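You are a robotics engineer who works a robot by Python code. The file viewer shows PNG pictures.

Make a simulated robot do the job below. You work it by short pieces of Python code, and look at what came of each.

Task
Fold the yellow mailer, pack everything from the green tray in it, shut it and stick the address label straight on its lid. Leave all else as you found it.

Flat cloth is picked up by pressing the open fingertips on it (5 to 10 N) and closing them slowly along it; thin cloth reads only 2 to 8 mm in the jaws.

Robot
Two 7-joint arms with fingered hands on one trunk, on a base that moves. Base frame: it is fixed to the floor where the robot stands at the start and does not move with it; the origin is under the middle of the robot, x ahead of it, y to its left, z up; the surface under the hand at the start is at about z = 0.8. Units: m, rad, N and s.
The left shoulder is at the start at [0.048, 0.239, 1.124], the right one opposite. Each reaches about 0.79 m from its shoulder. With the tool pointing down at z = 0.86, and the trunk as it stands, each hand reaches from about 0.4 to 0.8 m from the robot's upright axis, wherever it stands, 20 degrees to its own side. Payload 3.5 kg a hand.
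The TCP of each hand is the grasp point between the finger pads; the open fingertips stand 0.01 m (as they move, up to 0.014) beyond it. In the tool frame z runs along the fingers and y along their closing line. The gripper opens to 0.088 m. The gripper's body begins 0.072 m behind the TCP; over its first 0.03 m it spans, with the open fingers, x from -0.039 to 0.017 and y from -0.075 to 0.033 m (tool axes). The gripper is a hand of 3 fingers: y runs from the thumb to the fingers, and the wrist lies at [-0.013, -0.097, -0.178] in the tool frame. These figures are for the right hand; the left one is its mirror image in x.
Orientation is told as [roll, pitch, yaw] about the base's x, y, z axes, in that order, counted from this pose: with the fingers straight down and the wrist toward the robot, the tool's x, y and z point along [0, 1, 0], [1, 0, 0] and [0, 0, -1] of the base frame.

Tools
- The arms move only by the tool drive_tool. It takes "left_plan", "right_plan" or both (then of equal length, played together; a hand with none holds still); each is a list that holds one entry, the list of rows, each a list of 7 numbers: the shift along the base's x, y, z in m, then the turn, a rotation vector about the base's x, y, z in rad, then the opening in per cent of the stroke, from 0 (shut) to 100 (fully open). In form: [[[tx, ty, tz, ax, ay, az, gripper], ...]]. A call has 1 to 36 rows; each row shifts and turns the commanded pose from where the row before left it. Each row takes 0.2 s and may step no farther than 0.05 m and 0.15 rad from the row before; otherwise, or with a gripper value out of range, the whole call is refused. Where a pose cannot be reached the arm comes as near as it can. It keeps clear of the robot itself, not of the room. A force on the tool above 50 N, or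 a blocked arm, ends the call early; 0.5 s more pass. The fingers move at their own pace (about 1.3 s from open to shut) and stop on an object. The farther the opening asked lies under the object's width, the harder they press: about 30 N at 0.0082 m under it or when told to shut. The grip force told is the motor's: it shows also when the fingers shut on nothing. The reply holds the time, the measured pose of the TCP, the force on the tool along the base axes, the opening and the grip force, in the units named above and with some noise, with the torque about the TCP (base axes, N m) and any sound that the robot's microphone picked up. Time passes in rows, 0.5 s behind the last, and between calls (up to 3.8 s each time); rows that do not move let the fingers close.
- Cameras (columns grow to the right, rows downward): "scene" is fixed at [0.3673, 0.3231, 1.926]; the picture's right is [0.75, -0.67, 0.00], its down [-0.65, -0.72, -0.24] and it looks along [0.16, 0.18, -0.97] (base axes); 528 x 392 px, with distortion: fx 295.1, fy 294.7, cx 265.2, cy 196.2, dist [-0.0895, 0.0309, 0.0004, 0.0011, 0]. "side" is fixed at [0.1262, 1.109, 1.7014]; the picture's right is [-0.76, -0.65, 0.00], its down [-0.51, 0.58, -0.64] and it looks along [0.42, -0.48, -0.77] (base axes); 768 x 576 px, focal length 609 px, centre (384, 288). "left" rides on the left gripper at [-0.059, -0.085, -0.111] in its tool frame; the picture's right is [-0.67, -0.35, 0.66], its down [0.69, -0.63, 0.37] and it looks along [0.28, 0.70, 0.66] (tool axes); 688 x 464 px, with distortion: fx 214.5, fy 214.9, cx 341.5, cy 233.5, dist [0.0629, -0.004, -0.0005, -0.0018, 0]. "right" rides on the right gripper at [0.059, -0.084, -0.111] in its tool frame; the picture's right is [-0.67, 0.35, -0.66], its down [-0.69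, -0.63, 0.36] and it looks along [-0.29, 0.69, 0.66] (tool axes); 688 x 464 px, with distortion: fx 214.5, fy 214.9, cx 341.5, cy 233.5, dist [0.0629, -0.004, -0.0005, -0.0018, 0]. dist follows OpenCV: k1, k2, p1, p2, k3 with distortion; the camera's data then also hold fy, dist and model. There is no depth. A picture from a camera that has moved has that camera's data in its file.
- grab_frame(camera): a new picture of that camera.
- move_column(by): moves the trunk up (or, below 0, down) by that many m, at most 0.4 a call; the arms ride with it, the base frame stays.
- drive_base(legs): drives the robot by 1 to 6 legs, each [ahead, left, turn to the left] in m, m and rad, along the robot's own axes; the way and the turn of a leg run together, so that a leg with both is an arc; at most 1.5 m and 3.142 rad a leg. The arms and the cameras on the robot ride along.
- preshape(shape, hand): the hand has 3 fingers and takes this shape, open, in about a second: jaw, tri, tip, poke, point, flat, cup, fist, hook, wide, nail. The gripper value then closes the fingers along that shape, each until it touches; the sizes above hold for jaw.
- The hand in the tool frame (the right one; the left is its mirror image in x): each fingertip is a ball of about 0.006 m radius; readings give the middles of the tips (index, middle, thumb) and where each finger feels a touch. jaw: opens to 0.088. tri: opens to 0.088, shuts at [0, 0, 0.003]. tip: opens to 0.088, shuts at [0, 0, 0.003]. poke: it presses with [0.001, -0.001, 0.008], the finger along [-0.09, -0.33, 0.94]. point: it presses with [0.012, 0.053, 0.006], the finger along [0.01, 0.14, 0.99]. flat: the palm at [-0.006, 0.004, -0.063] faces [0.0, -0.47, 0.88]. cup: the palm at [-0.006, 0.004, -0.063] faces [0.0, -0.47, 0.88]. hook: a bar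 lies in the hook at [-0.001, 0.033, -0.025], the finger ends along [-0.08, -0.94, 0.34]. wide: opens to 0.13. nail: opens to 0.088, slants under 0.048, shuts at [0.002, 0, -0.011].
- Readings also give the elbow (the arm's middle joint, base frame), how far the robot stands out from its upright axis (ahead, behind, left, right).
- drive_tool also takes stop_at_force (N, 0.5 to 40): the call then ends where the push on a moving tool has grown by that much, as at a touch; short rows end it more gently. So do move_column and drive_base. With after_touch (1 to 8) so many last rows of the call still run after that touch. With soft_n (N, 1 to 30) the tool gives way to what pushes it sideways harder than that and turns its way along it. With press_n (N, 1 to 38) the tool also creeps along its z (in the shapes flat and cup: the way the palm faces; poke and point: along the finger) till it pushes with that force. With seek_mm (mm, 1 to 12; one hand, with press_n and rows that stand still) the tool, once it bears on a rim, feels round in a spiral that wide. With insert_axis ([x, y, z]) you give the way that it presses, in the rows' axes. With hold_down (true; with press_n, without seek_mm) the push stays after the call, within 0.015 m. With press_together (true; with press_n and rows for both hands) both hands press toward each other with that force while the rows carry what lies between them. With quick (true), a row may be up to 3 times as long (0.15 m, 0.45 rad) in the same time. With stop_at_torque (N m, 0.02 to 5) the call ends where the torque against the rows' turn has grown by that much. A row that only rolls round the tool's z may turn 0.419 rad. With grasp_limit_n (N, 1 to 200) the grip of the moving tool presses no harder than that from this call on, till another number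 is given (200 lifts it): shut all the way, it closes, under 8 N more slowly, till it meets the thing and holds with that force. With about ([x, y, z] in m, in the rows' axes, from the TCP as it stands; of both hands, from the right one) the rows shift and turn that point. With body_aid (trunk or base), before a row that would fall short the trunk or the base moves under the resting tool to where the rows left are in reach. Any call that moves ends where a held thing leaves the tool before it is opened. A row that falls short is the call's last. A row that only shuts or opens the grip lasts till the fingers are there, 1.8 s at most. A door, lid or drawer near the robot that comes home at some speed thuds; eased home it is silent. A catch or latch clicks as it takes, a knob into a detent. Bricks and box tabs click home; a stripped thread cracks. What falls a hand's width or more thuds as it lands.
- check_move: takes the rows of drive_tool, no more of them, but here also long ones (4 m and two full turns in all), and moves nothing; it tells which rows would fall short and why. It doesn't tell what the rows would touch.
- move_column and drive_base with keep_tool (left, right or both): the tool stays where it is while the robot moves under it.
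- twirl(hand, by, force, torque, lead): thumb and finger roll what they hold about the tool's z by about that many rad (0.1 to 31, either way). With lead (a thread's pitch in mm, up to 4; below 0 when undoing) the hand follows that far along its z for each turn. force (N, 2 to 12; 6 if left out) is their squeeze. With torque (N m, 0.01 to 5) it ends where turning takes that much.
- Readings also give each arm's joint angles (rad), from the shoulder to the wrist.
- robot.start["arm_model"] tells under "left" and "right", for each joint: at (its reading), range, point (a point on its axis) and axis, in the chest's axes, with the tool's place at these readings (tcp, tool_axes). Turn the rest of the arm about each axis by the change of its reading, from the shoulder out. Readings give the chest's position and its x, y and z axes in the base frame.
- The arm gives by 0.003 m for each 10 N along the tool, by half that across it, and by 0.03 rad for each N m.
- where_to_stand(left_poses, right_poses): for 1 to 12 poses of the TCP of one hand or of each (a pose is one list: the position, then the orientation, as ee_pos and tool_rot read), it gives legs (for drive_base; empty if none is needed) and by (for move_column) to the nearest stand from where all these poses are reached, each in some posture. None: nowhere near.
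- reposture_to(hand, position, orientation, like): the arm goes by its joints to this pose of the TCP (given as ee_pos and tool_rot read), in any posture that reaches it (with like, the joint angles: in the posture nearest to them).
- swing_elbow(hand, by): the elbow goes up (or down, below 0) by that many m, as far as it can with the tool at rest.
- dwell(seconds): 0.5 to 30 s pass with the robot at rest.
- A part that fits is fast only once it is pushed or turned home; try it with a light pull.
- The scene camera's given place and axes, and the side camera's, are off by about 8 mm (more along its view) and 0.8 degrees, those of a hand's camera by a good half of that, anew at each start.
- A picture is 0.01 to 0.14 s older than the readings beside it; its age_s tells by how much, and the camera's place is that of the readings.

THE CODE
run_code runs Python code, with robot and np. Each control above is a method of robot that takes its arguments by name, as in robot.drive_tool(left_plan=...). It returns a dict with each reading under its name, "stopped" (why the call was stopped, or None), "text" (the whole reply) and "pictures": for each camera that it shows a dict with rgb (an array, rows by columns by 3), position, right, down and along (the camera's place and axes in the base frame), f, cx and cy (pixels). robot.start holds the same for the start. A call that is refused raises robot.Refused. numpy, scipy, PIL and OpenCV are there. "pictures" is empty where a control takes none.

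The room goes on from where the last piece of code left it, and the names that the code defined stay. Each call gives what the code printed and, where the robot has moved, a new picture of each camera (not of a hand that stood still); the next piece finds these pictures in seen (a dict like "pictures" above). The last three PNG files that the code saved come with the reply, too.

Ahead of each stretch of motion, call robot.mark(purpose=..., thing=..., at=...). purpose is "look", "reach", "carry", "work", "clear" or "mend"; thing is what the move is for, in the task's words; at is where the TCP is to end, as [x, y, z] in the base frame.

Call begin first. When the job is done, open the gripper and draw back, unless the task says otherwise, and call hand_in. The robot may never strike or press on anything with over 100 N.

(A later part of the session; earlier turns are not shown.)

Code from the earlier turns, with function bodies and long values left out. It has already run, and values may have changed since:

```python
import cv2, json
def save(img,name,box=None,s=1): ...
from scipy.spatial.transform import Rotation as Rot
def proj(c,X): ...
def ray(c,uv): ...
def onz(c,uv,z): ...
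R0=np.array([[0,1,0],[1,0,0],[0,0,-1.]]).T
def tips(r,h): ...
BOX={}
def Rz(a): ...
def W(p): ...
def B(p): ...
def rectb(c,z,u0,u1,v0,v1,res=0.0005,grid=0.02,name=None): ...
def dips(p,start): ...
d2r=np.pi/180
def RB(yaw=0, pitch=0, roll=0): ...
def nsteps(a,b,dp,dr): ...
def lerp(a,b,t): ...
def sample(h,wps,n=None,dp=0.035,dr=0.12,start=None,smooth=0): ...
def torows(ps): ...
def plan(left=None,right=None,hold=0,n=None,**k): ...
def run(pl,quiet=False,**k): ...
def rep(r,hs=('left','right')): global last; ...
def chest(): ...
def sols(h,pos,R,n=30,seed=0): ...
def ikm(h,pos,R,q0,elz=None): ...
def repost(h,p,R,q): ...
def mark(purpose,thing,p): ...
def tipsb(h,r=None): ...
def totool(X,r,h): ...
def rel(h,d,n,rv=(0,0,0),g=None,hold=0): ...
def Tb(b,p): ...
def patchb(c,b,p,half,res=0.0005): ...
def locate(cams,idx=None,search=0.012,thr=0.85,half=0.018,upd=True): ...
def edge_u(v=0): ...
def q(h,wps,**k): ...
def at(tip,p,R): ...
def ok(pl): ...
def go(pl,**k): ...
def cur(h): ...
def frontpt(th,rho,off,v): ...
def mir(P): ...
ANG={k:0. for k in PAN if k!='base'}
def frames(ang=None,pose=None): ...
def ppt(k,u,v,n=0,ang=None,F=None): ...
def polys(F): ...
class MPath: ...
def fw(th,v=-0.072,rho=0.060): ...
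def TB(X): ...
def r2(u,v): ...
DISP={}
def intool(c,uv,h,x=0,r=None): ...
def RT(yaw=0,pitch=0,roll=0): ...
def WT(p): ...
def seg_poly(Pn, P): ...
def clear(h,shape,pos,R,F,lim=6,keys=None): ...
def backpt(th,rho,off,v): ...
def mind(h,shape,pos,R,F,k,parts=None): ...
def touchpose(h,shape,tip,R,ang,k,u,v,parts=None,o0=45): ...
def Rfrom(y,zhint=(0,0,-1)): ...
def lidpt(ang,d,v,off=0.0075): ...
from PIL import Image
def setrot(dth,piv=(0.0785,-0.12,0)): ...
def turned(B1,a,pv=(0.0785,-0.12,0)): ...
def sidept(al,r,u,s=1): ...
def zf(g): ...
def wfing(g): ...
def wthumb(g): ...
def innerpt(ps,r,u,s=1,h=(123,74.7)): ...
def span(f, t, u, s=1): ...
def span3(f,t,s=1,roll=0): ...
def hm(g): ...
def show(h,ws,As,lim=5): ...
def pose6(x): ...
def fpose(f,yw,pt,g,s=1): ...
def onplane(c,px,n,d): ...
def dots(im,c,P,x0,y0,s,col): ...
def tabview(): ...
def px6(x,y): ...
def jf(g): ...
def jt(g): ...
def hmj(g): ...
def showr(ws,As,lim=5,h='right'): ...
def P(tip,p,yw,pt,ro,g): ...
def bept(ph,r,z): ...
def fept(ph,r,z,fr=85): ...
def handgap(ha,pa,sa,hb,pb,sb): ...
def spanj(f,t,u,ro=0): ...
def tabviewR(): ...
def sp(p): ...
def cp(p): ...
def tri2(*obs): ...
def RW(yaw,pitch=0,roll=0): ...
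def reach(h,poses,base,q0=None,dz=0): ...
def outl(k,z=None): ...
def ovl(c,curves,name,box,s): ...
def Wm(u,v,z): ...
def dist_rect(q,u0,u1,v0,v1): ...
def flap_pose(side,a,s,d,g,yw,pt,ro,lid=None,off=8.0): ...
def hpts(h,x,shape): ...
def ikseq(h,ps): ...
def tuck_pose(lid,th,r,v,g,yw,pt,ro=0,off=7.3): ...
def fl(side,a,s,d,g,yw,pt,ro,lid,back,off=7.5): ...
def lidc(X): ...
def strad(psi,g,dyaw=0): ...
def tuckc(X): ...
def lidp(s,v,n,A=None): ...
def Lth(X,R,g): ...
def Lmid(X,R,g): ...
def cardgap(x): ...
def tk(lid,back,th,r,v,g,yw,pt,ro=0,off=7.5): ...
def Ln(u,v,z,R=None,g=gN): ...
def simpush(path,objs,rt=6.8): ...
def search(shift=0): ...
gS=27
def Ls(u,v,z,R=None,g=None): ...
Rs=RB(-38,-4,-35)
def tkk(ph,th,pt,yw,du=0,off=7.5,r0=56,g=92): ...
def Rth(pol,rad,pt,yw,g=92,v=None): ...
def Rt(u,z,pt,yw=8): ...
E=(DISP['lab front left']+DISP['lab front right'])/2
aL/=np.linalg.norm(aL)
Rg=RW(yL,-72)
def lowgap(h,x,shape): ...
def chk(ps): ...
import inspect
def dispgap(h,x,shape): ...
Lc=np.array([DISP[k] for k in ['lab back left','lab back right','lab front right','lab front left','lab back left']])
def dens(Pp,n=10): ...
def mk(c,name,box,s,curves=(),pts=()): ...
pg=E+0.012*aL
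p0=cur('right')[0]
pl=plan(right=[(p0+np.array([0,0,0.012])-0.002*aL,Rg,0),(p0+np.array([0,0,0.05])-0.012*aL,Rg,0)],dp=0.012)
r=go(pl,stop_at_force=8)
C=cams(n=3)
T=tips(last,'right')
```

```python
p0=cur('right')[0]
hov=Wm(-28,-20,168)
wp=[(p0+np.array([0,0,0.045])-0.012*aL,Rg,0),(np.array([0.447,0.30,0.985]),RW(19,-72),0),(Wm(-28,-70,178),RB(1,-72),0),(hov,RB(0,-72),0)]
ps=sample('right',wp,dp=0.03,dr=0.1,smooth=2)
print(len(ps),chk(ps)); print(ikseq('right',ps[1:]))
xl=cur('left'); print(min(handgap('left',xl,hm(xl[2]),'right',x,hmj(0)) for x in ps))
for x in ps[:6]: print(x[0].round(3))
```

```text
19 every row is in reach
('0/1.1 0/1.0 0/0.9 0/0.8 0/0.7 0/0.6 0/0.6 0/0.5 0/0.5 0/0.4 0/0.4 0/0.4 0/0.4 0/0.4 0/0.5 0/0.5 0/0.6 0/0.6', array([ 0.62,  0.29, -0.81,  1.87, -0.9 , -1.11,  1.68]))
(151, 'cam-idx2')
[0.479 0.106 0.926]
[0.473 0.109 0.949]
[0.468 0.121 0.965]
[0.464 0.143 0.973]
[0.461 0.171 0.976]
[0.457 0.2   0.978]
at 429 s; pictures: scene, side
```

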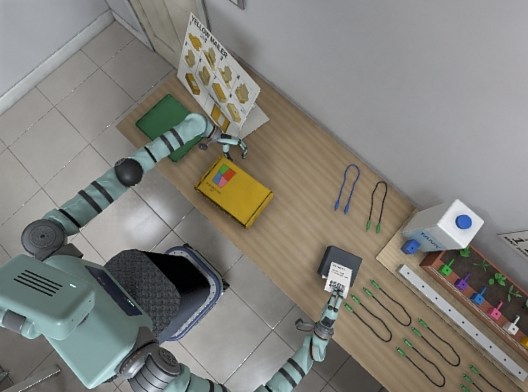

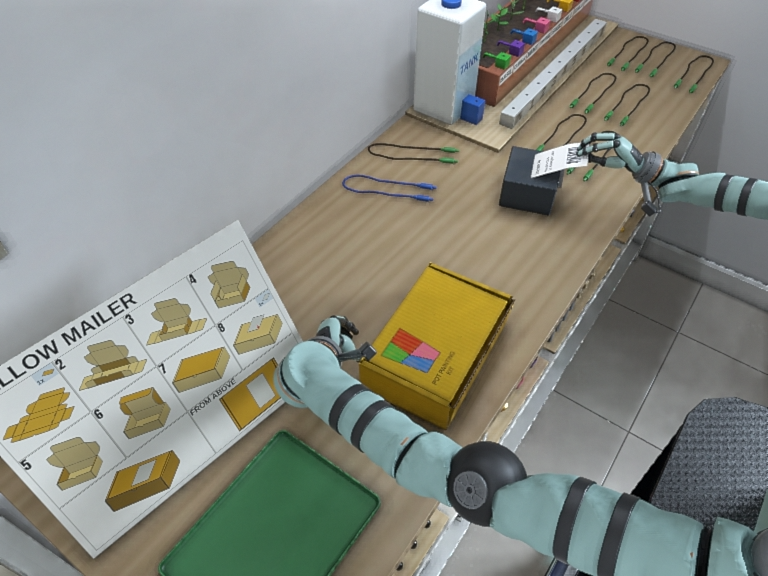

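```python
mark('carry','address label',hov)
r=go({'right':torows(ps)})
print(r['right_joint angles'],r['right_fingertips'])
C=cams(n=3)
T=tips(last,'right')
mk(C[3],'r.png',(100,140,420,460),3.2,[],[T])
mk(C[0],'s.png',(350,230,560,430),5,[],[T])
mk(C[1],'sc.png',(185,140,295,250),9,[],[T])
```

```text
t 434.3 stopped None ["right joints allow a turn about the tool's z of: [0.698, -2.443]"]
  right uvz [-28.3 -22.3 165.2] y/p/r [ -0.2 -72.3  -0.2] F [-0.1  0.1 -0.1] w 0.0001 g 14.5 [('right_touch', [[0.0051, 0.0007, 0.0031], [-0.0089, 0.002, 0.002], [0.0001, 0.0002, 0.0027]])]
[0.538, 0.223, -0.733, 1.885, 1.627, 0.988, -2.066] [[0.0053, 0.0043, 0.0027], [-0.0081, 0.0046, 0.004], [-0.0007, -0.003, 0.0019]]
at 434 s; pictures: scene, right, side, r.png, s.png, sc.png
```

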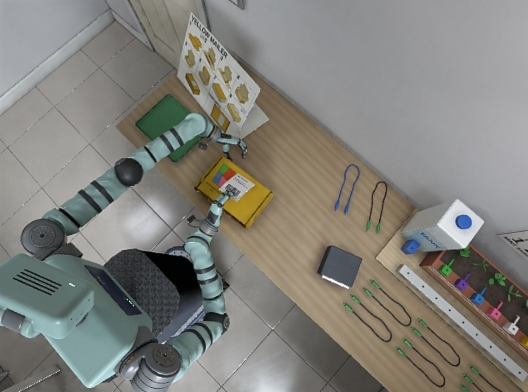

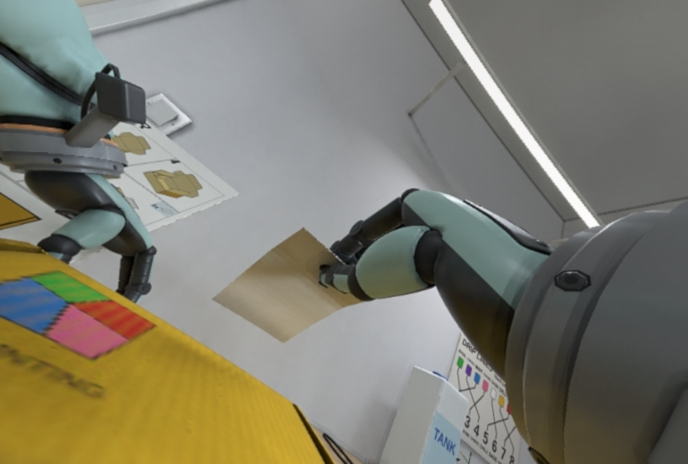

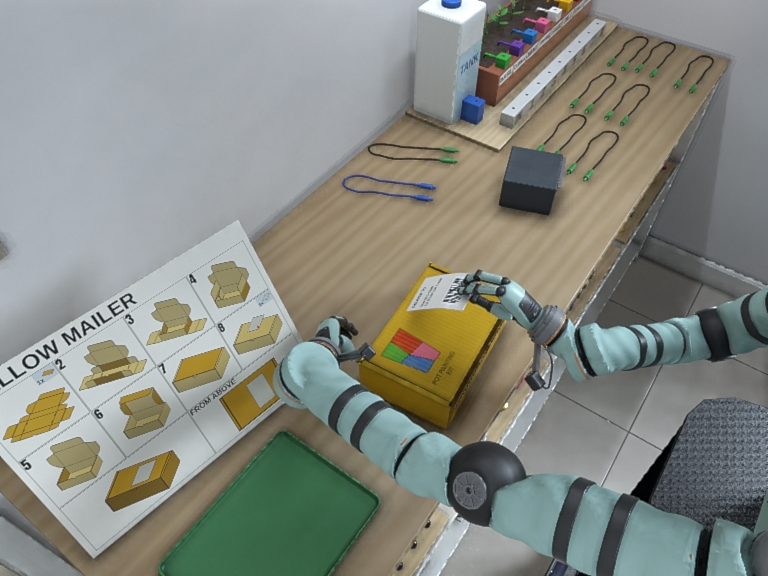

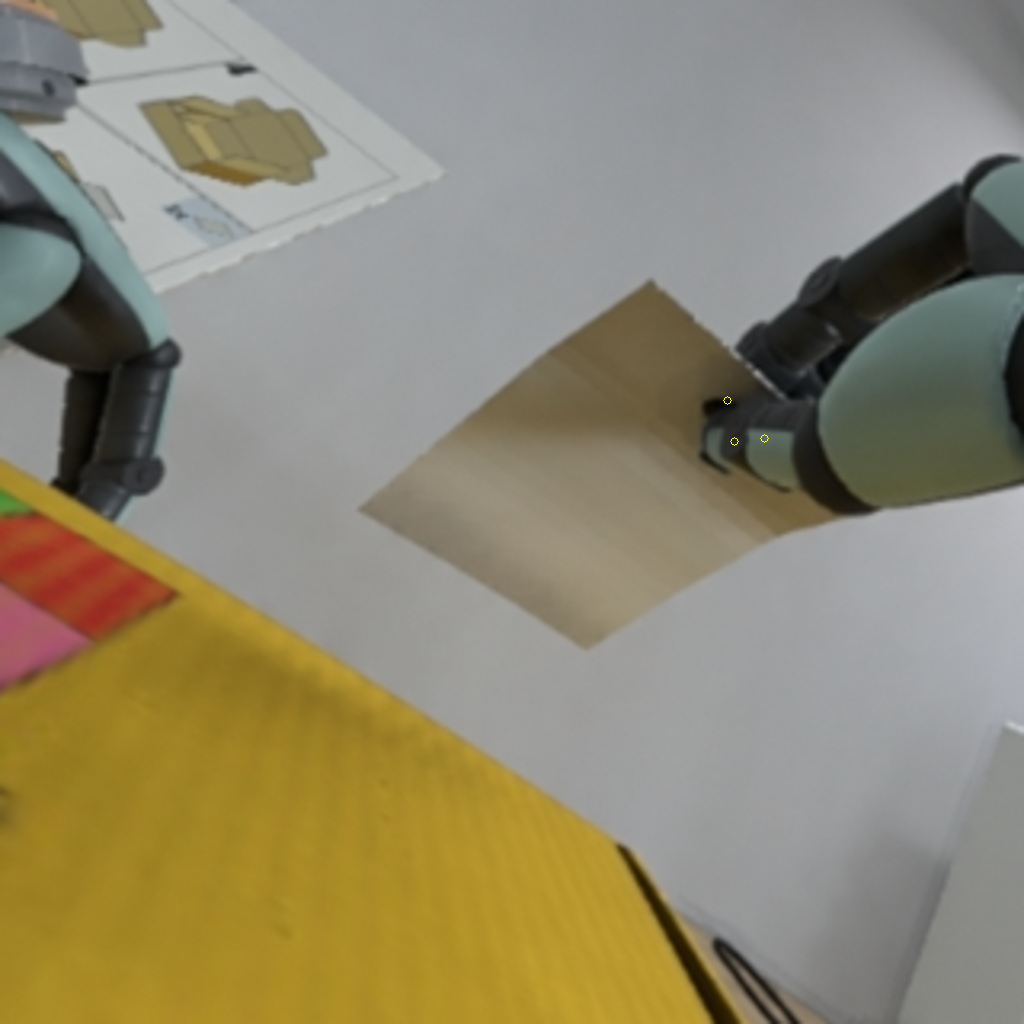

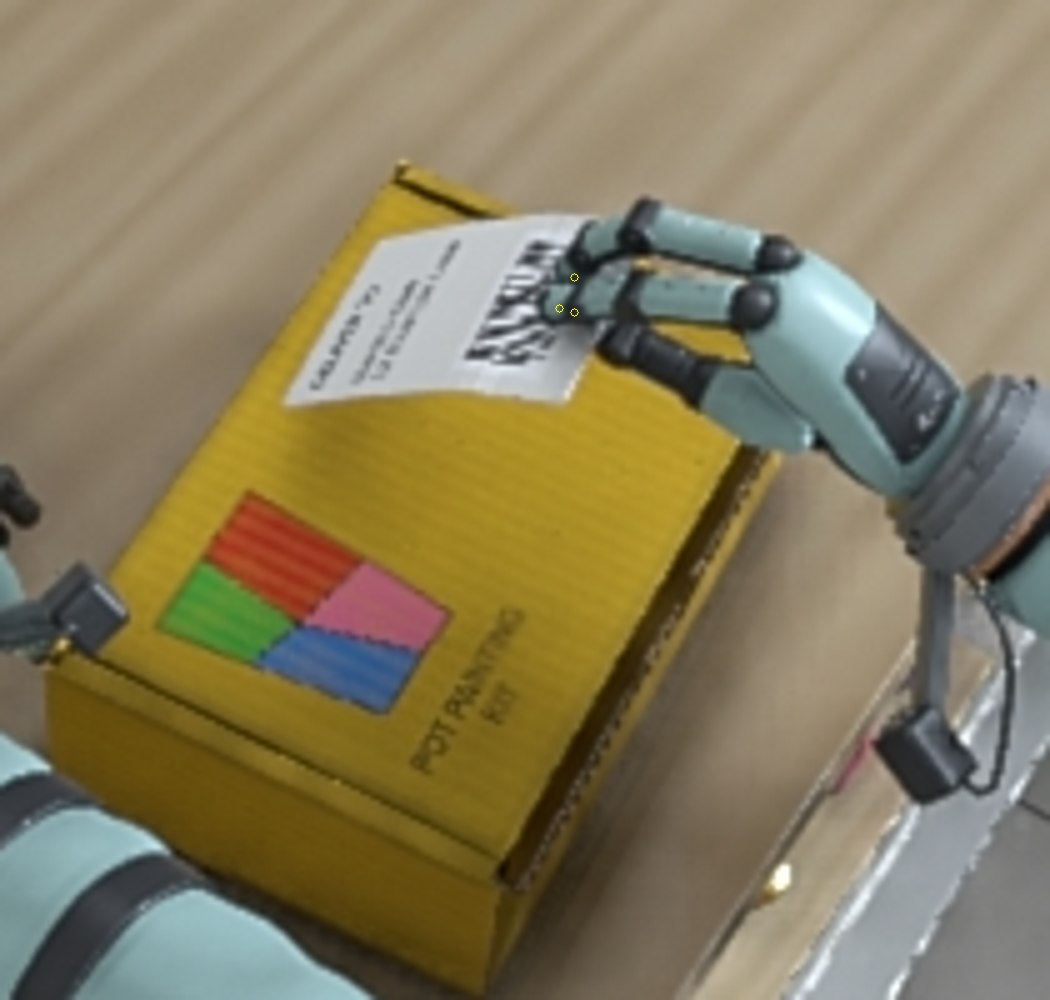

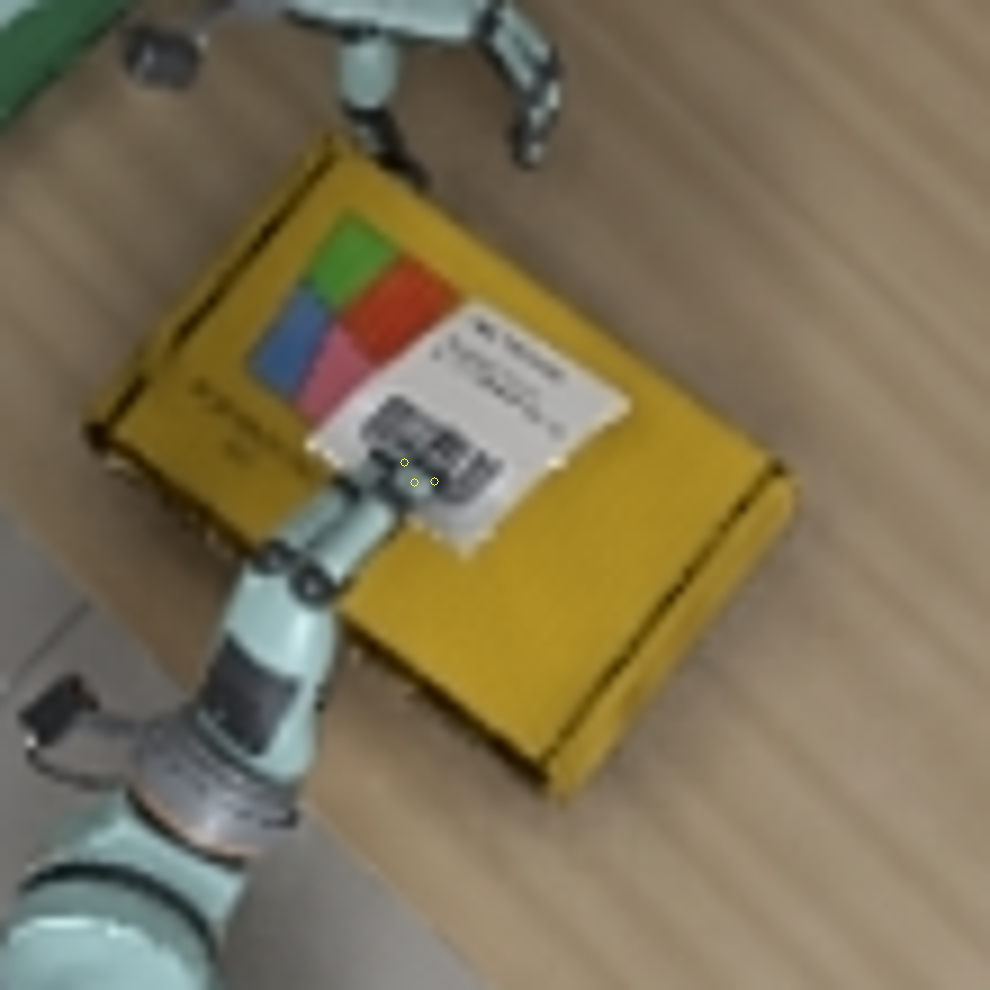

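```python
def px(p,box,s): return np.array(p,float)/s+np.array(box[:2])-0.5
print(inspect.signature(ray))
def triN(obs):
    A=np.zeros((3,3)); b=np.zeros(3); rs=[]
    for c,uv in obs:
        d=np.array(ray(c,uv)).reshape(-1,3)[-1] if not isinstance(ray(c,uv),tuple) else np.array(ray(c,uv)[1]).ravel()
        d=d/np.linalg.norm(d); o=np.array(c['position']); M=np.eye(3)-np.outer(d,d)
        dist=np.linalg.norm(o-hov); w=(c['f']/dist)**2
        A+=w*M; b+=w*M@o
    X=np.linalg.solve(A,b)
    return X,[ (proj(c,X[None])[0]-uv).round(1).tolist() for c,uv in obs]
bs,bc,br=(350,230),(185,140),(100,140)
O={'farL':[(C[0],px((283,406),bs,5)),(C[1],px((472,300),bc,9)),(C[3],px((358,510),br,3.2))],
   'farR':[(C[0],px((383,240),bs,5)),(C[1],px((633,403),bc,9)),(C[3],px((588,651),br,3.2))],
   'nearL':[(C[0],px((568,403),bs,5)),(C[1],px((305,443),bc,9)),(C[3],px((652,279),br,3.2))]}
LB={}
for k,o in O.items():
    X,e=triN(o); LB[k]=B(X)*1000; print(k,LB[k].round(1),e)
print('nearR',B(onz(C[1],px((470,553),bc,9),0.8+LB['nearL'][2]/1000))*1000)
print('nearL',B(onz(C[1],px((305,443),bc,9),0.8+LB['nearL'][2]/1000))*1000)
# logo corners
for k,(s_,c_,r_) in {'logoTR':((250,490),(463,296),(180,593))}.items():
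    X,e=triN([(C[0],px(s_,bs,5)),(C[3],px(r_,br,3.2))]); print(k,(B(X)*1000).round(1),e)
X,e=triN([(C[0],px((397,178),bs,5)),(C[1],px((777,466),bc,9)),(C[3],px((618,845),br,3.2))]); print('lid back right',(B(X)*1000).round(1),e)
save(C[2]['rgb'],'l.png',None,1.5)
rectb(C[0],0.074,-0.11,0.11,-0.15,0.15,0.0003,0.02,'l0.png');
```

```text
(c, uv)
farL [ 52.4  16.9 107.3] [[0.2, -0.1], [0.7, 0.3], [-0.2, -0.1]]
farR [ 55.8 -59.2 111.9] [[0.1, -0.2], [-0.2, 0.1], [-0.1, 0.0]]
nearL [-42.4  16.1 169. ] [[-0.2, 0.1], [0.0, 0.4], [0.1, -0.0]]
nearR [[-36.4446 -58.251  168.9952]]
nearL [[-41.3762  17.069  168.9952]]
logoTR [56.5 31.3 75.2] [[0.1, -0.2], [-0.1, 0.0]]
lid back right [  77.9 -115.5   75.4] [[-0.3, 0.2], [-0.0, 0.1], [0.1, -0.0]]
at 434 s; pictures: l.png, l0.png
```

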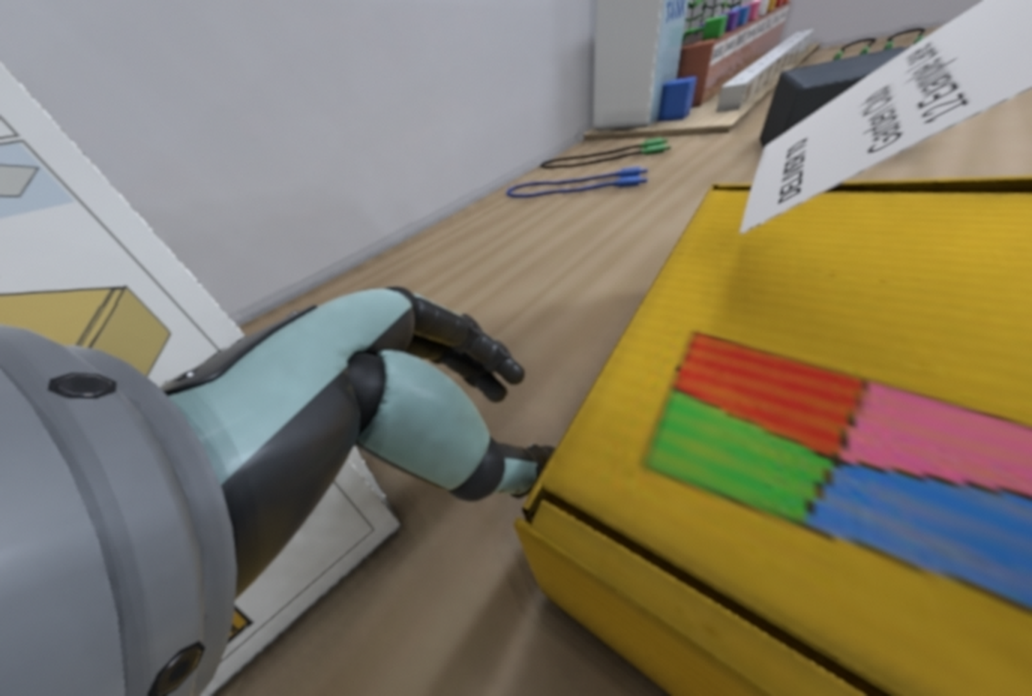

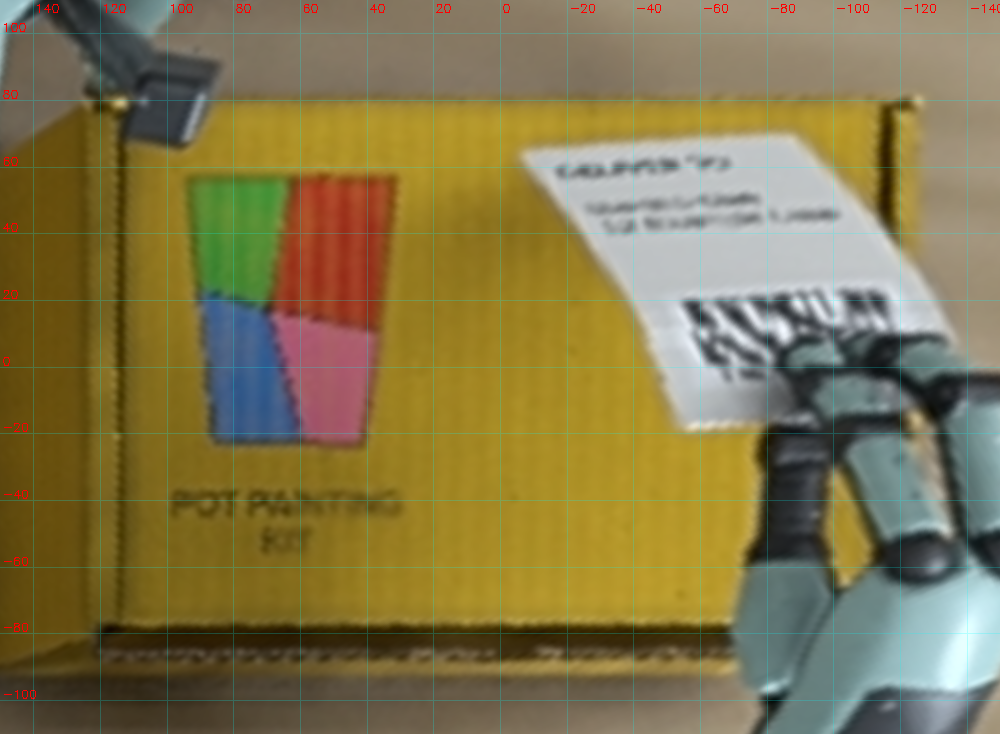

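```python
O['farL'].append((C[2],px((741,234),(0,0),1.5))); O['farR'].append((C[2],px((766,147),(0,0),1.5)))
for k,o in O.items():
    X,e=triN(o); LB[k]=B(X)*1000; print(k,LB[k].round(1),e)
wv=LB['farR']-LB['farL']; wv/=np.linalg.norm(wv); print(wv)
wv=(wv+np.array([0.0446,-0.997,0.060]))/2; wv/=np.linalg.norm(wv)
ax=np.cross(wv,[0,-1,0]); Rc_b=Rot.from_rotvec(ax/np.linalg.norm(ax)*np.arcsin(np.linalg.norm(ax))).as_matrix()
Rcw=Rz(BOX['th'])@Rc_b@Rz(-BOX['th'])
p0,Rn,_=cur('right'); Fc=Wm(*(LB['farL']+LB['farR'])/2)
Rl=Rcw@Rn; p1=Wm(57,-19.5,81)+Rcw@(p0-Fc)
print((B(p1)*1000).round(1),Rot.from_matrix(Rz(-BOX['th'])@Rl@R0.T).as_euler('ZXY',degrees=True)[[0,2,1]].round(1))
b1=B(p1)*1000
lay=[(Wm(b1[0],b1[1],b1[2]-6),Rl,0),(Wm(b1[0]-8,b1[1],116),Rl,0),(Wm(-41,b1[1],97),Rl,0),(Wm(-41,b1[1],97),Rl,12),(Wm(-95,b1[1],100),Rl,14)]
print(chk(sample('right',[(p1,Rl,0)]+lay,dp=0.02)))
for x in lay: print(clear('right',hmj(x[2]),x[0],x[1],frames(ANG),12),lowgap('right',x,hmj(x[2])))
```

```text
farL [ 51.   16.8 108. ] [[1.0, -0.1], [0.4, 0.5], [0.7, -0.7], [-1.7, 2.1]]
farR [ 54.5 -58.8 112.7] [[0.6, -0.1], [-0.5, 0.3], [0.6, -0.6], [-1.4, 1.9]]
nearL [-42.4  16.1 169. ] [[-0.2, 0.1], [0.0, 0.4], [0.1, -0.0]]
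[ 0.0465 -0.997   0.0611]
[-24.1 -20.4 135.8] [ -2.8 -72.2   3.2]
every row is in reach
[] (70, 'cam')
[] (58, 'cam')
['thenar-front -1-', 'thenar-lid 6-', 'thenar-tuck 6-', 'th-front 1-', 'th-lid 5-', 'th-tuck 5-'] (45, 'cam')
['thenar-front -2-', 'thenar-lid 6-', 'thenar-tuck 6-', 'th-front -0-', 'th-lid 3-', 'th-tuck 3-'] (45, 'cam')
['th-front 11-'] (71, 'thenar')
at 434 s; pictures: scene, side
```

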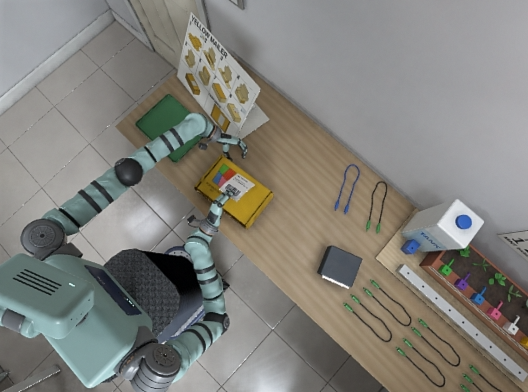

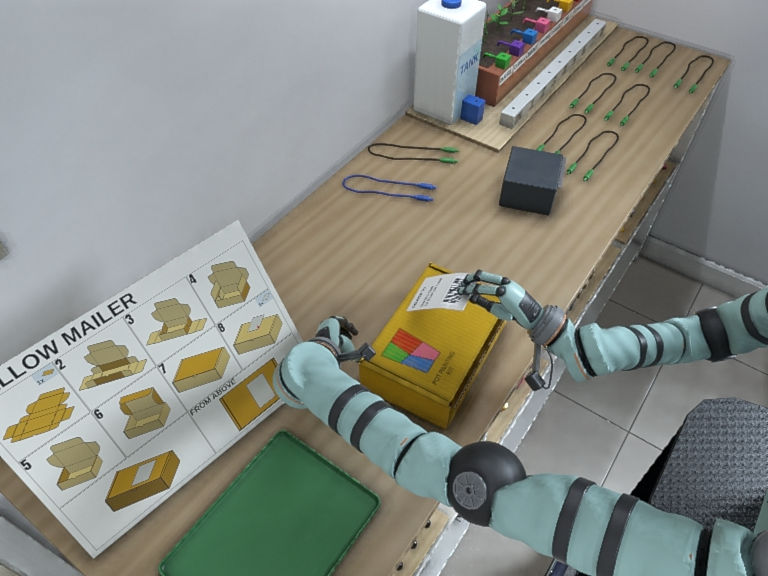

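```python
mark('carry','address label',p1)
r=go(plan(right=[(p1,Rl,0)],dp=0.01))
C=cams(n=4)
T=tips(last,'right')
mk(C[3],'r.png',(100,140,420,460),3.2,[],[T])
mk(C[0],'s.png',(370,260,530,400),7,[],[T])
mk(C[1],'sc.png',(200,160,275,230),14,[],[T])
save(C[2]['rgb'],'l.png',(430,40,688,290),4)
```

```text
t 435.3 stopped None ["right joints allow a turn about the tool's z of: [0.873, -2.443]"]
  right uvz [-24.4 -19.4 137.8] y/p/r [ -2.5 -72.2   3.2] F [-0.3 -0.8  0.3] w 0.0001 g 13.7 [('right_touch', [[0.006, 0.0012, 0.0029], [-0.0083, 0.0019, 0.0029], [0.0004, -0.0004, 0.0011]])]
at 435 s; pictures: scene, right, side, s.png, sc.png, l.png
```

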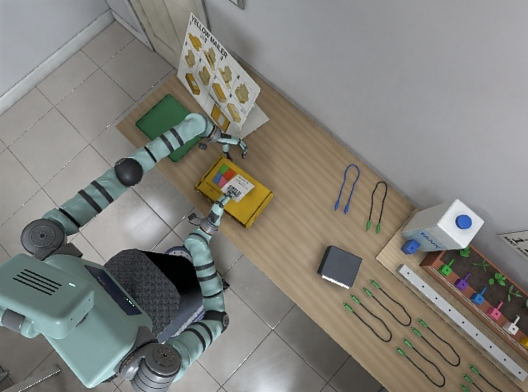

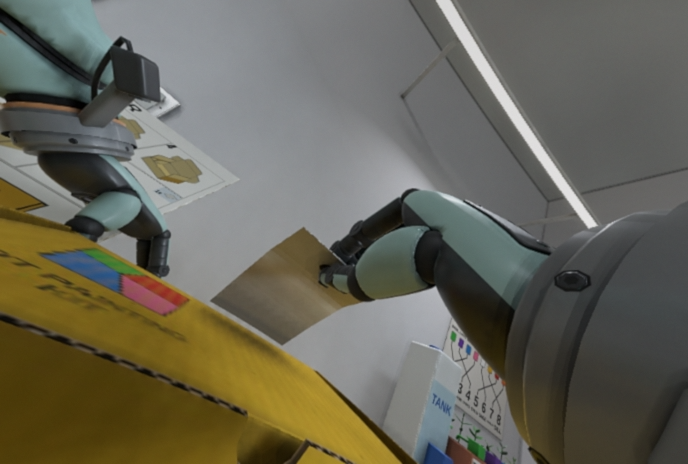

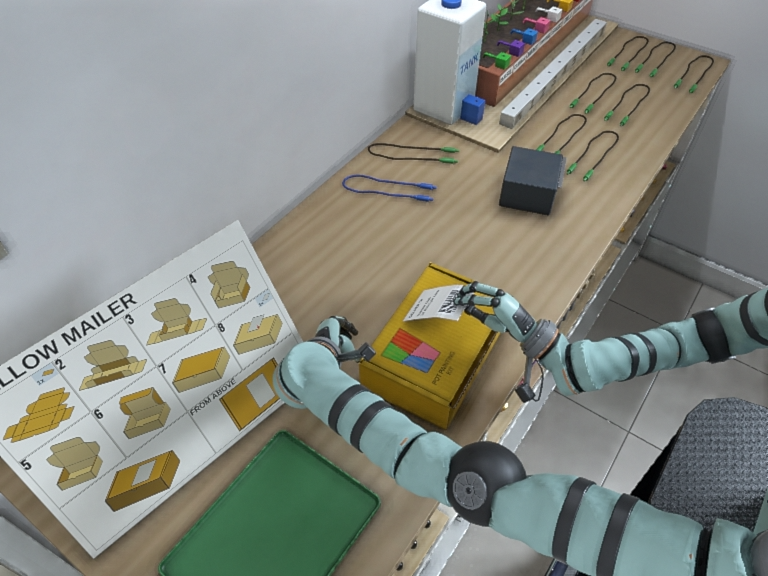

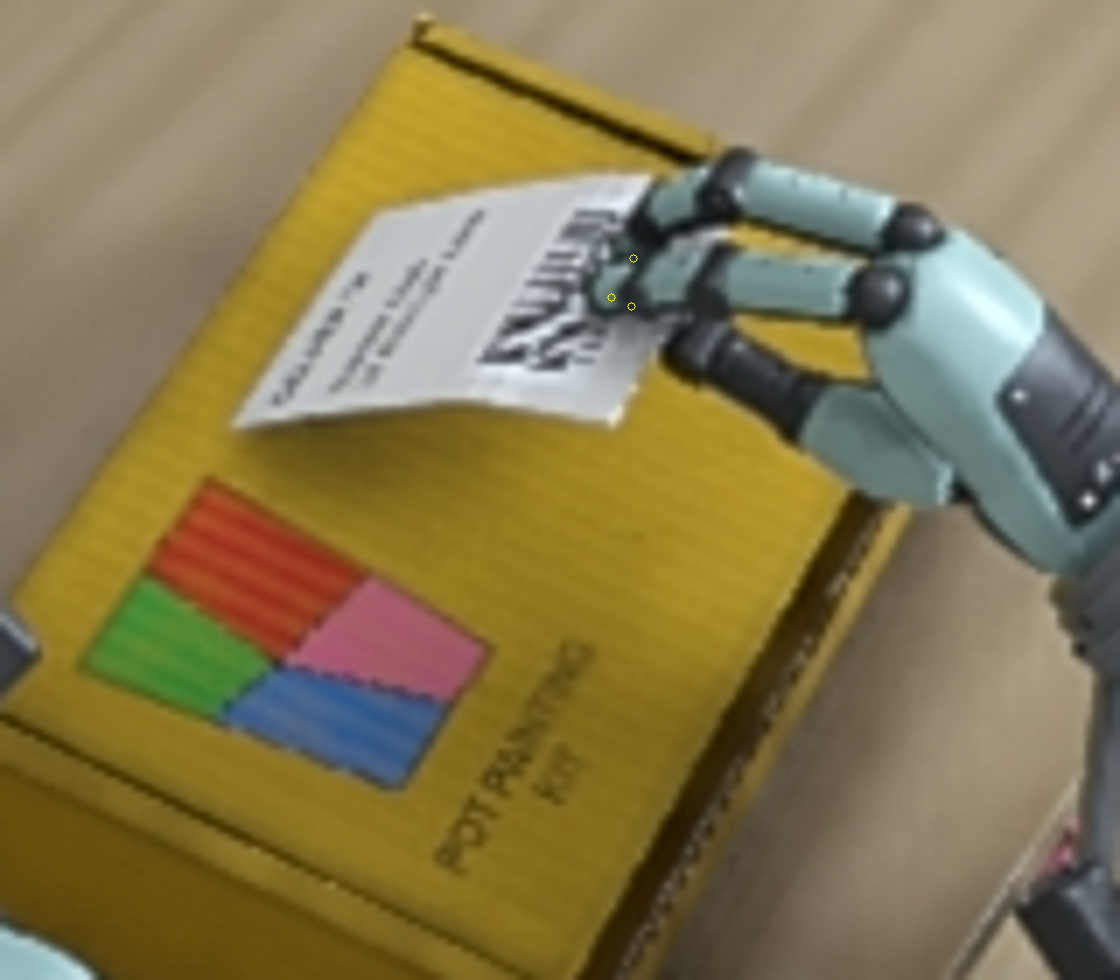

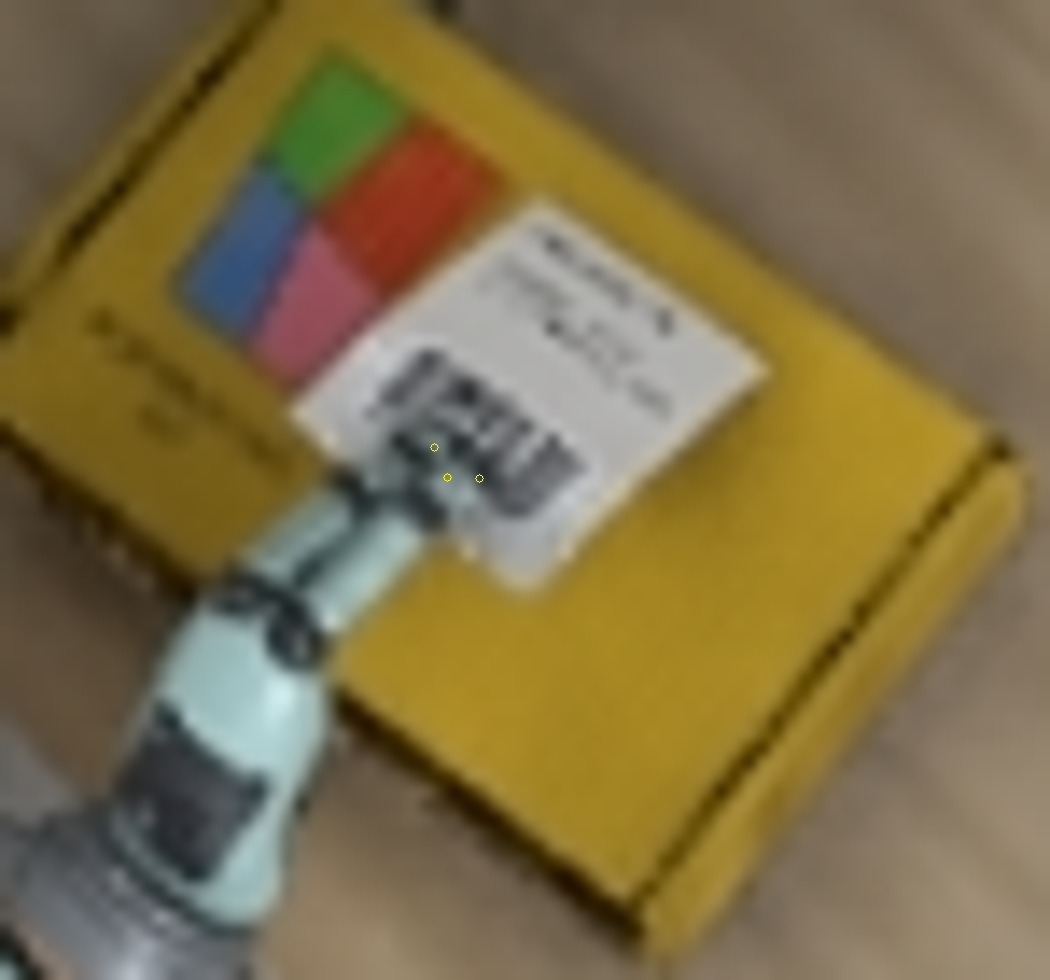

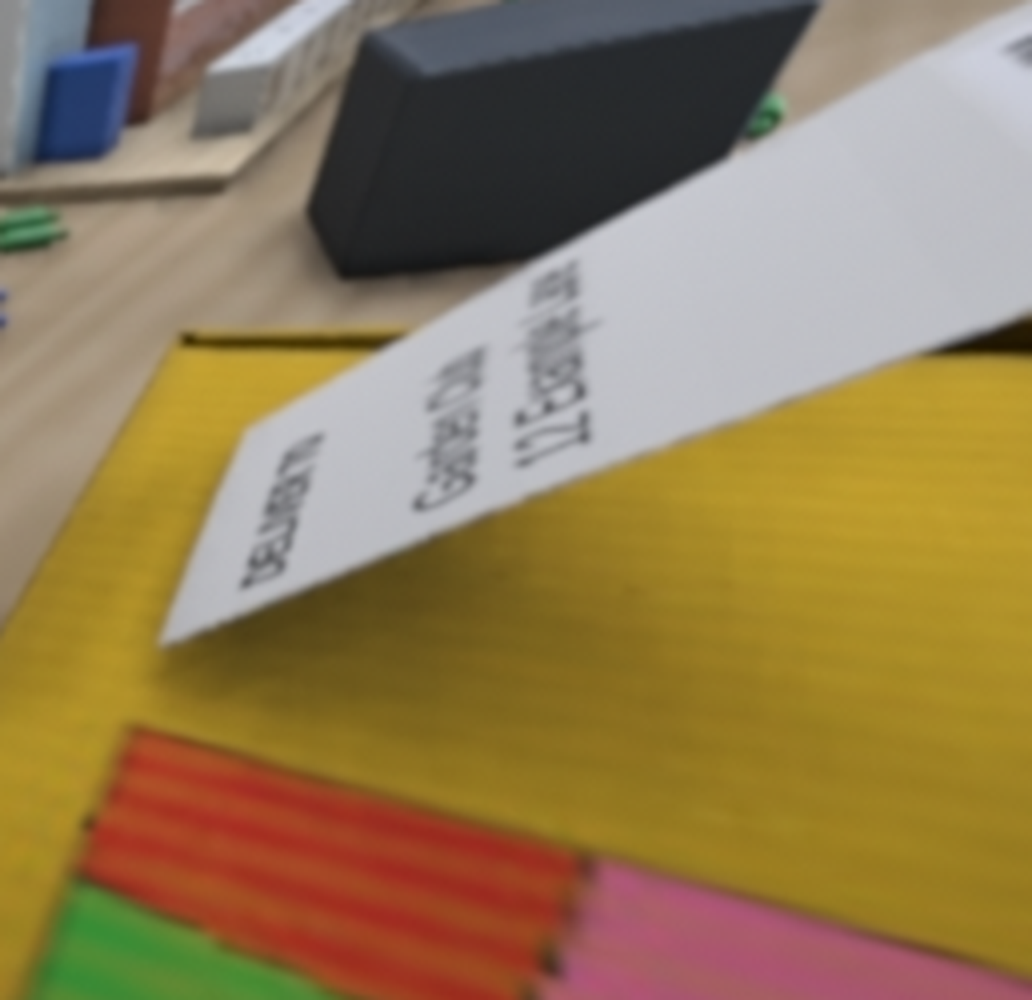

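```python
bs,bc,bl=(370,260),(200,160),(430,40)
save(C[3]['rgb'],'r.png',(190,210,370,390),6)
O={'farL':[(C[0],px((231,429),bs,7)),(C[1],px((537,195),bc,14)),(C[3],np.array([210.3,299.8]))],
   'farR':[(C[0],px((375,213),bs,7)),(C[1],px((772,368),bc,14)),(C[3],np.array([281.3,344.3]))],
   'nearL':[(C[0],px((617,425),bs,7)),(C[1],px((288,410),bc,14)),(C[3],np.array([303.2,226.7]))]}
for k,o in O.items():
    X,e=triN(o); LB[k]=B(X)*1000; print(k,LB[k].round(1),e)
for k,(a,b) in {'farL':((231,429),(160,647)),'farR':((375,213),(246,429)),'logo':((207,477),(133,724)),'corner':((415,40),(180,343))}.items():
    X,e=triN([(C[0],px(a,bs,7)),(C[2],px(b,bl,4))]); print(k,(B(X)*1000).round(1),e)
rectb(C[0],0.083,-0.11,0.11,-0.15,0.15,0.0003,0.02,'l0.png');
rectb(C[1],0.083,-0.11,0.11,-0.15,0.15,0.0003,0.02,'l1.png');
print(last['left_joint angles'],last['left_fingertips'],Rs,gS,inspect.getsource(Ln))
```

```text
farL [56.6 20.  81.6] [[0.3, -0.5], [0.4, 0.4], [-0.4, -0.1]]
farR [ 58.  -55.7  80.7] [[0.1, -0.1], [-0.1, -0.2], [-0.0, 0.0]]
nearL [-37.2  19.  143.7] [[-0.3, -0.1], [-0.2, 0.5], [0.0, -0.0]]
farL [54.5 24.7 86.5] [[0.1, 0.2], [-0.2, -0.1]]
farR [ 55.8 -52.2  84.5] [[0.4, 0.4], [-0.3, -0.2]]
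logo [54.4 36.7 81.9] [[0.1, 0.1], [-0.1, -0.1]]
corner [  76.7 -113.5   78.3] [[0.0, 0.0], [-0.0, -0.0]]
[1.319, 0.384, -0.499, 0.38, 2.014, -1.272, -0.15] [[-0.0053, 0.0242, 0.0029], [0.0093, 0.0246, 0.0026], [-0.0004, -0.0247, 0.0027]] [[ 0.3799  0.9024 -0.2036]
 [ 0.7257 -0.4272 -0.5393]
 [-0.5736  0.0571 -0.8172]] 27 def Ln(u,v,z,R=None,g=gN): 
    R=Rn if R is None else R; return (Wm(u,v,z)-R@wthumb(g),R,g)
at 435 s; pictures: r.png, l0.png, l1.png
```

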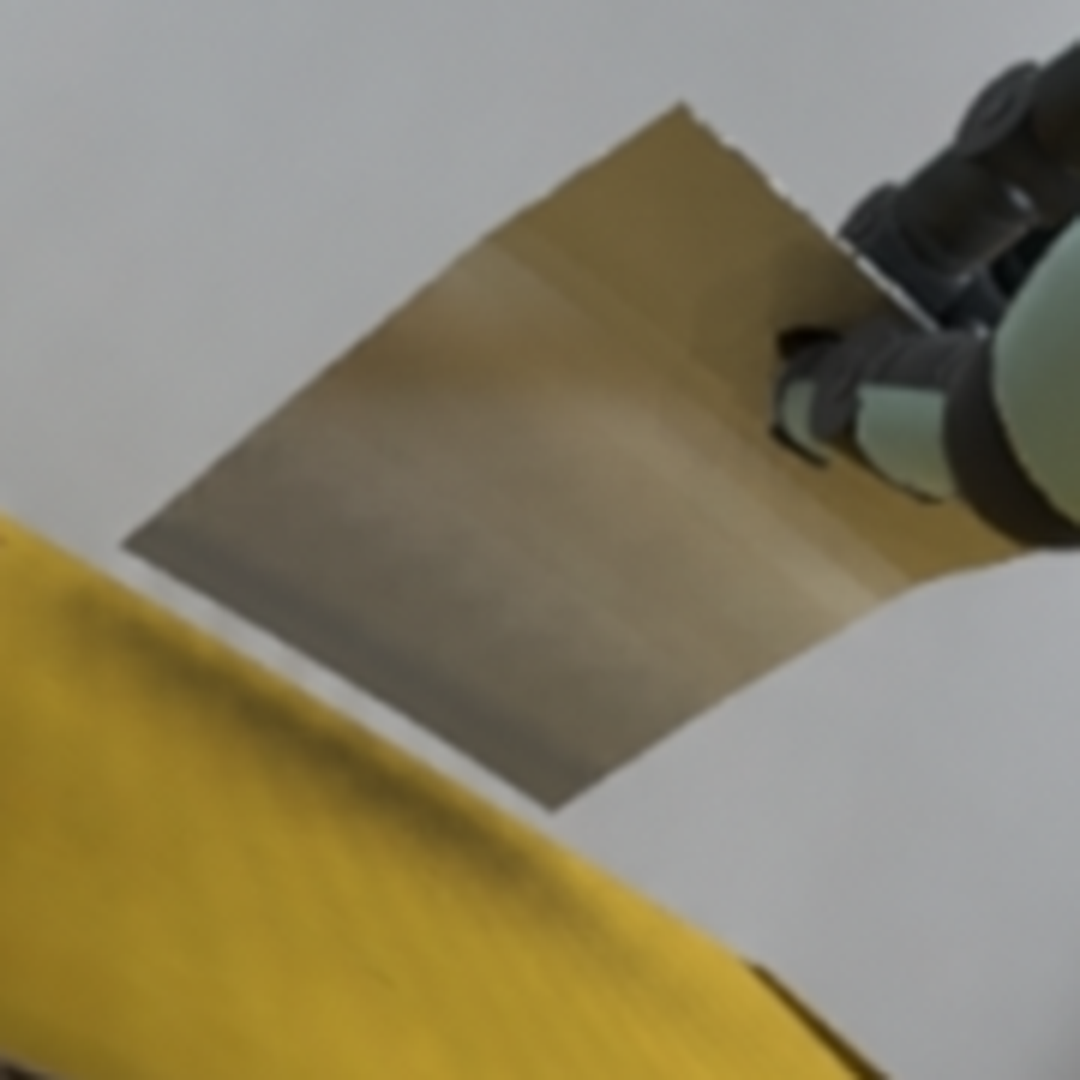

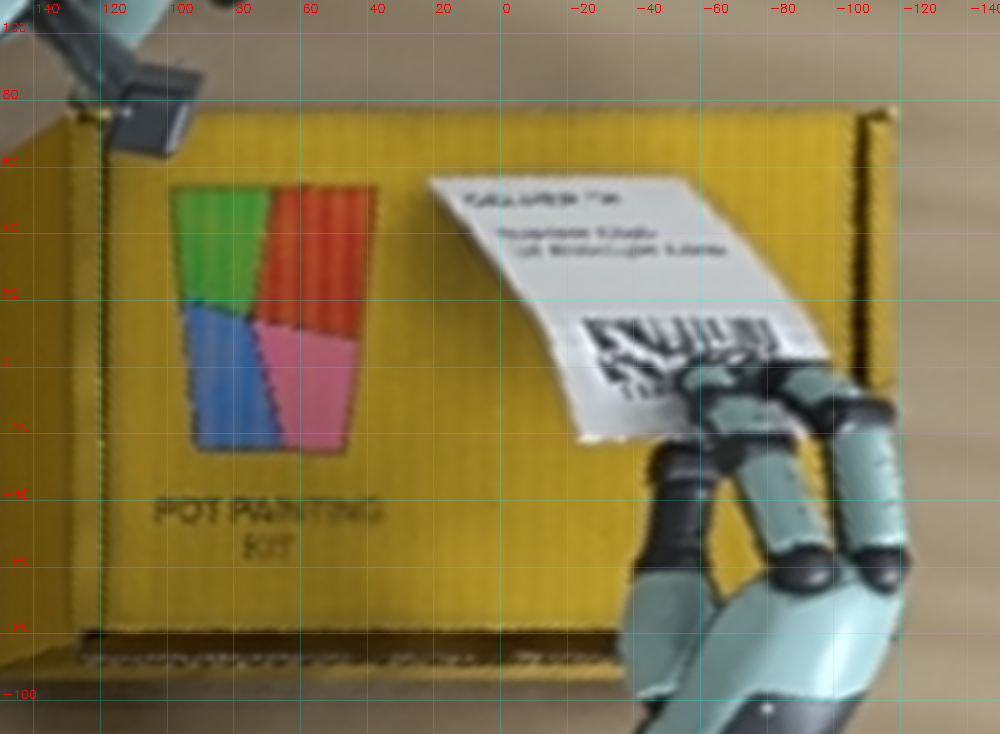

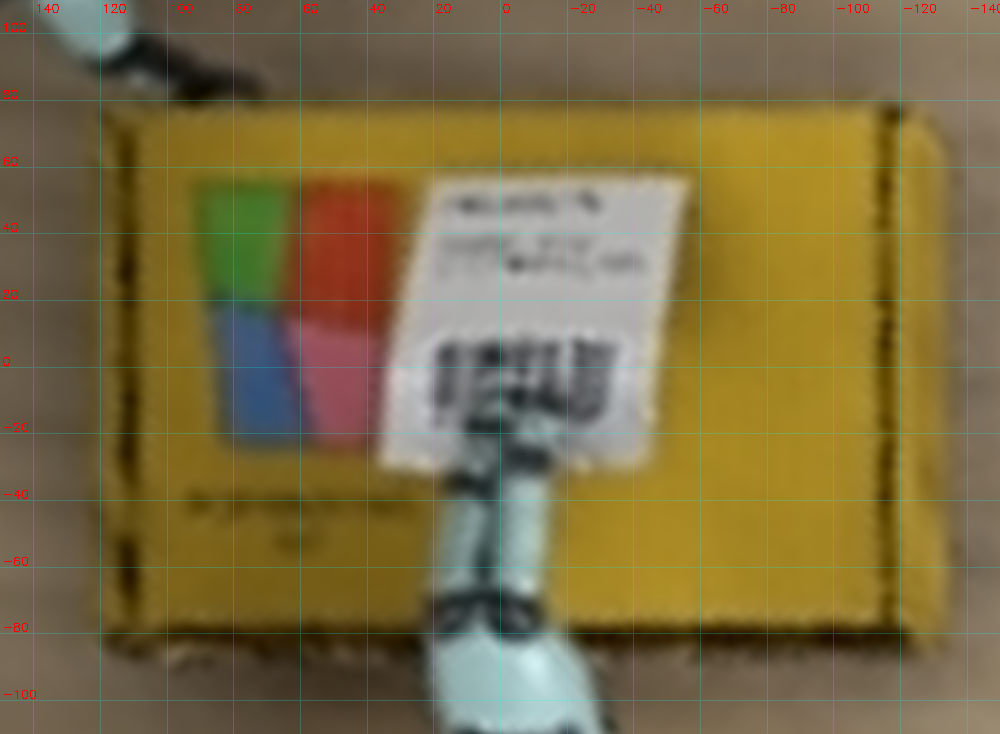

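```python
def rotb(R,yaw=0,pit=0):
    # extra yaw about z and extra pitch about the box's v axis (pit>0: nose down)
    return Rz(BOX['th'])@Rz(yaw*d2r)@Rot.from_euler('y',pit*d2r).as_matrix()@Rz(-BOX['th'])@R
pn,Rn_,_=cur('right')
Rlay=rotb(Rn_,-0.5,10)
print(Rot.from_matrix(Rz(-BOX['th'])@Rlay@R0.T).as_euler('ZXY',degrees=True)[[0,2,1]].round(1))
wr=[(Wm(-24.5,-19.5,131),rotb(Rn_,-0.5,0),0),(Wm(-34.5,-19.3,113),rotb(Rn_,-0.5,4),0),(Wm(-41,-19.2,93),Rlay,0)]
RLp=RB(-80,0,0)
wl2=[Ls(100,95,60),Ls(97,100,110,RB(-42,-2,-22),25),(Wm(70,35,135),RB(-62,0,-6),23),(Wm(41,-19,112),RLp,22),(Wm(40,-19,96),RLp,22)]
psl=sample('left',wl2,dp=0.022,dr=0.1,smooth=1); n=len(psl)-1
psr=sample('right',wr,n=n,smooth=1)
pl={'left':torows(psl),'right':torows(psr)}
print(n,ok(pl)); print(ikseq('left',psl[1:])); print(ikseq('right',psr[1:]))
F_=frames(ANG)
for a,b in zip(psl,psr):
    print((B(a[0])*1000).round(),cardgap(a),clear('left',hm(a[2]),a[0],a[1],F_,10),'|',(B(b[0])*1000).round(),clear('right',hmj(0),b[0],b[1],F_,6),handgap('left',a,hm(a[2]),'right',b,hmj(0)))
xp=(Wm(40,-19,84),RLp,22); print(handgap('left',xp,hm(22),'right',psr[-1],hmj(10)))
```

```text
[ -3.5 -62.2   2.8]
12 True
('0/0.3 0/0.5 0/0.6 0/0.7 0/0.8 0/0.8 0/0.8 0/0.8 0/0.8 0/0.8 0/0.8 0/0.7', array([ 1.33,  0.33, -0.62,  0.96,  1.72, -1.51, -0.23]))
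('0/0.7 0/0.7 0/0.7 0/0.7 0/0.7 0/0.7 0/0.7 0/0.7 0/0.7 0/0.7 0/0.7 0/0.7', array([ 0.64,  0.34, -0.98,  1.81,  1.65,  1.38, -2.03]))
[112.  78.  43.] 37 ['thenar-back 7-', 'thenar-lid 8-', 'thenar-beL 7-', 'thenar-oL 6+', 'thenar-sL 10-', 'thenar-iL 10+', 'th-back 5-'] | [-24. -19. 138.] [] (151, 'cam-idx2')
[117.  82.  64.] 42 [] | [-25. -19. 133.] [] (160, 'cam-idx2')
[117.  84.  84.] 54 [] | [-26. -19. 129.] [] (159, 'th-idx2')
[114.  84. 102.] 70 [] | [-28. -19. 124.] [] (153, 'th-idx2')
[108.  78. 114.] 87 [] | [-31. -19. 120.] [] (146, 'th-idx2')
[ 99.  68. 121.] 107 [] | [-33. -19. 116.] [] (135, 'th-idx2')
[ 89.  57. 126.] 124 [] | [-35. -19. 112.] [] (124, 'th-idx2')
[ 79.  46. 130.] 141 [] | [-36. -19. 109.] [] (111, 'idx2-idx2')
[ 70.  33. 132.] 158 [] | [-37. -19. 106.] [] (98, 'idx2-idx2')
[ 61.  18. 128.] 169 [] | [-38. -19. 102.] [] (86, 'idx2-idx2')
[ 52.   2. 121.] 175 [] | [-39. -19.  99.] ['thenar-front 6-'] (75, 'th-idx2')
[ 45. -12. 111.] 181 [] | [-40. -19.  96.] ['thenar-front 5-'] (65, 'th-idx2')
[ 40. -19.  96.] 181 [] | [-41. -19.  93.] ['thenar-front 3-', 'th-front 4+'] (60, 'th-idx2')
(58, 'th-idx2')
at 435 s; pictures: scene, side
```

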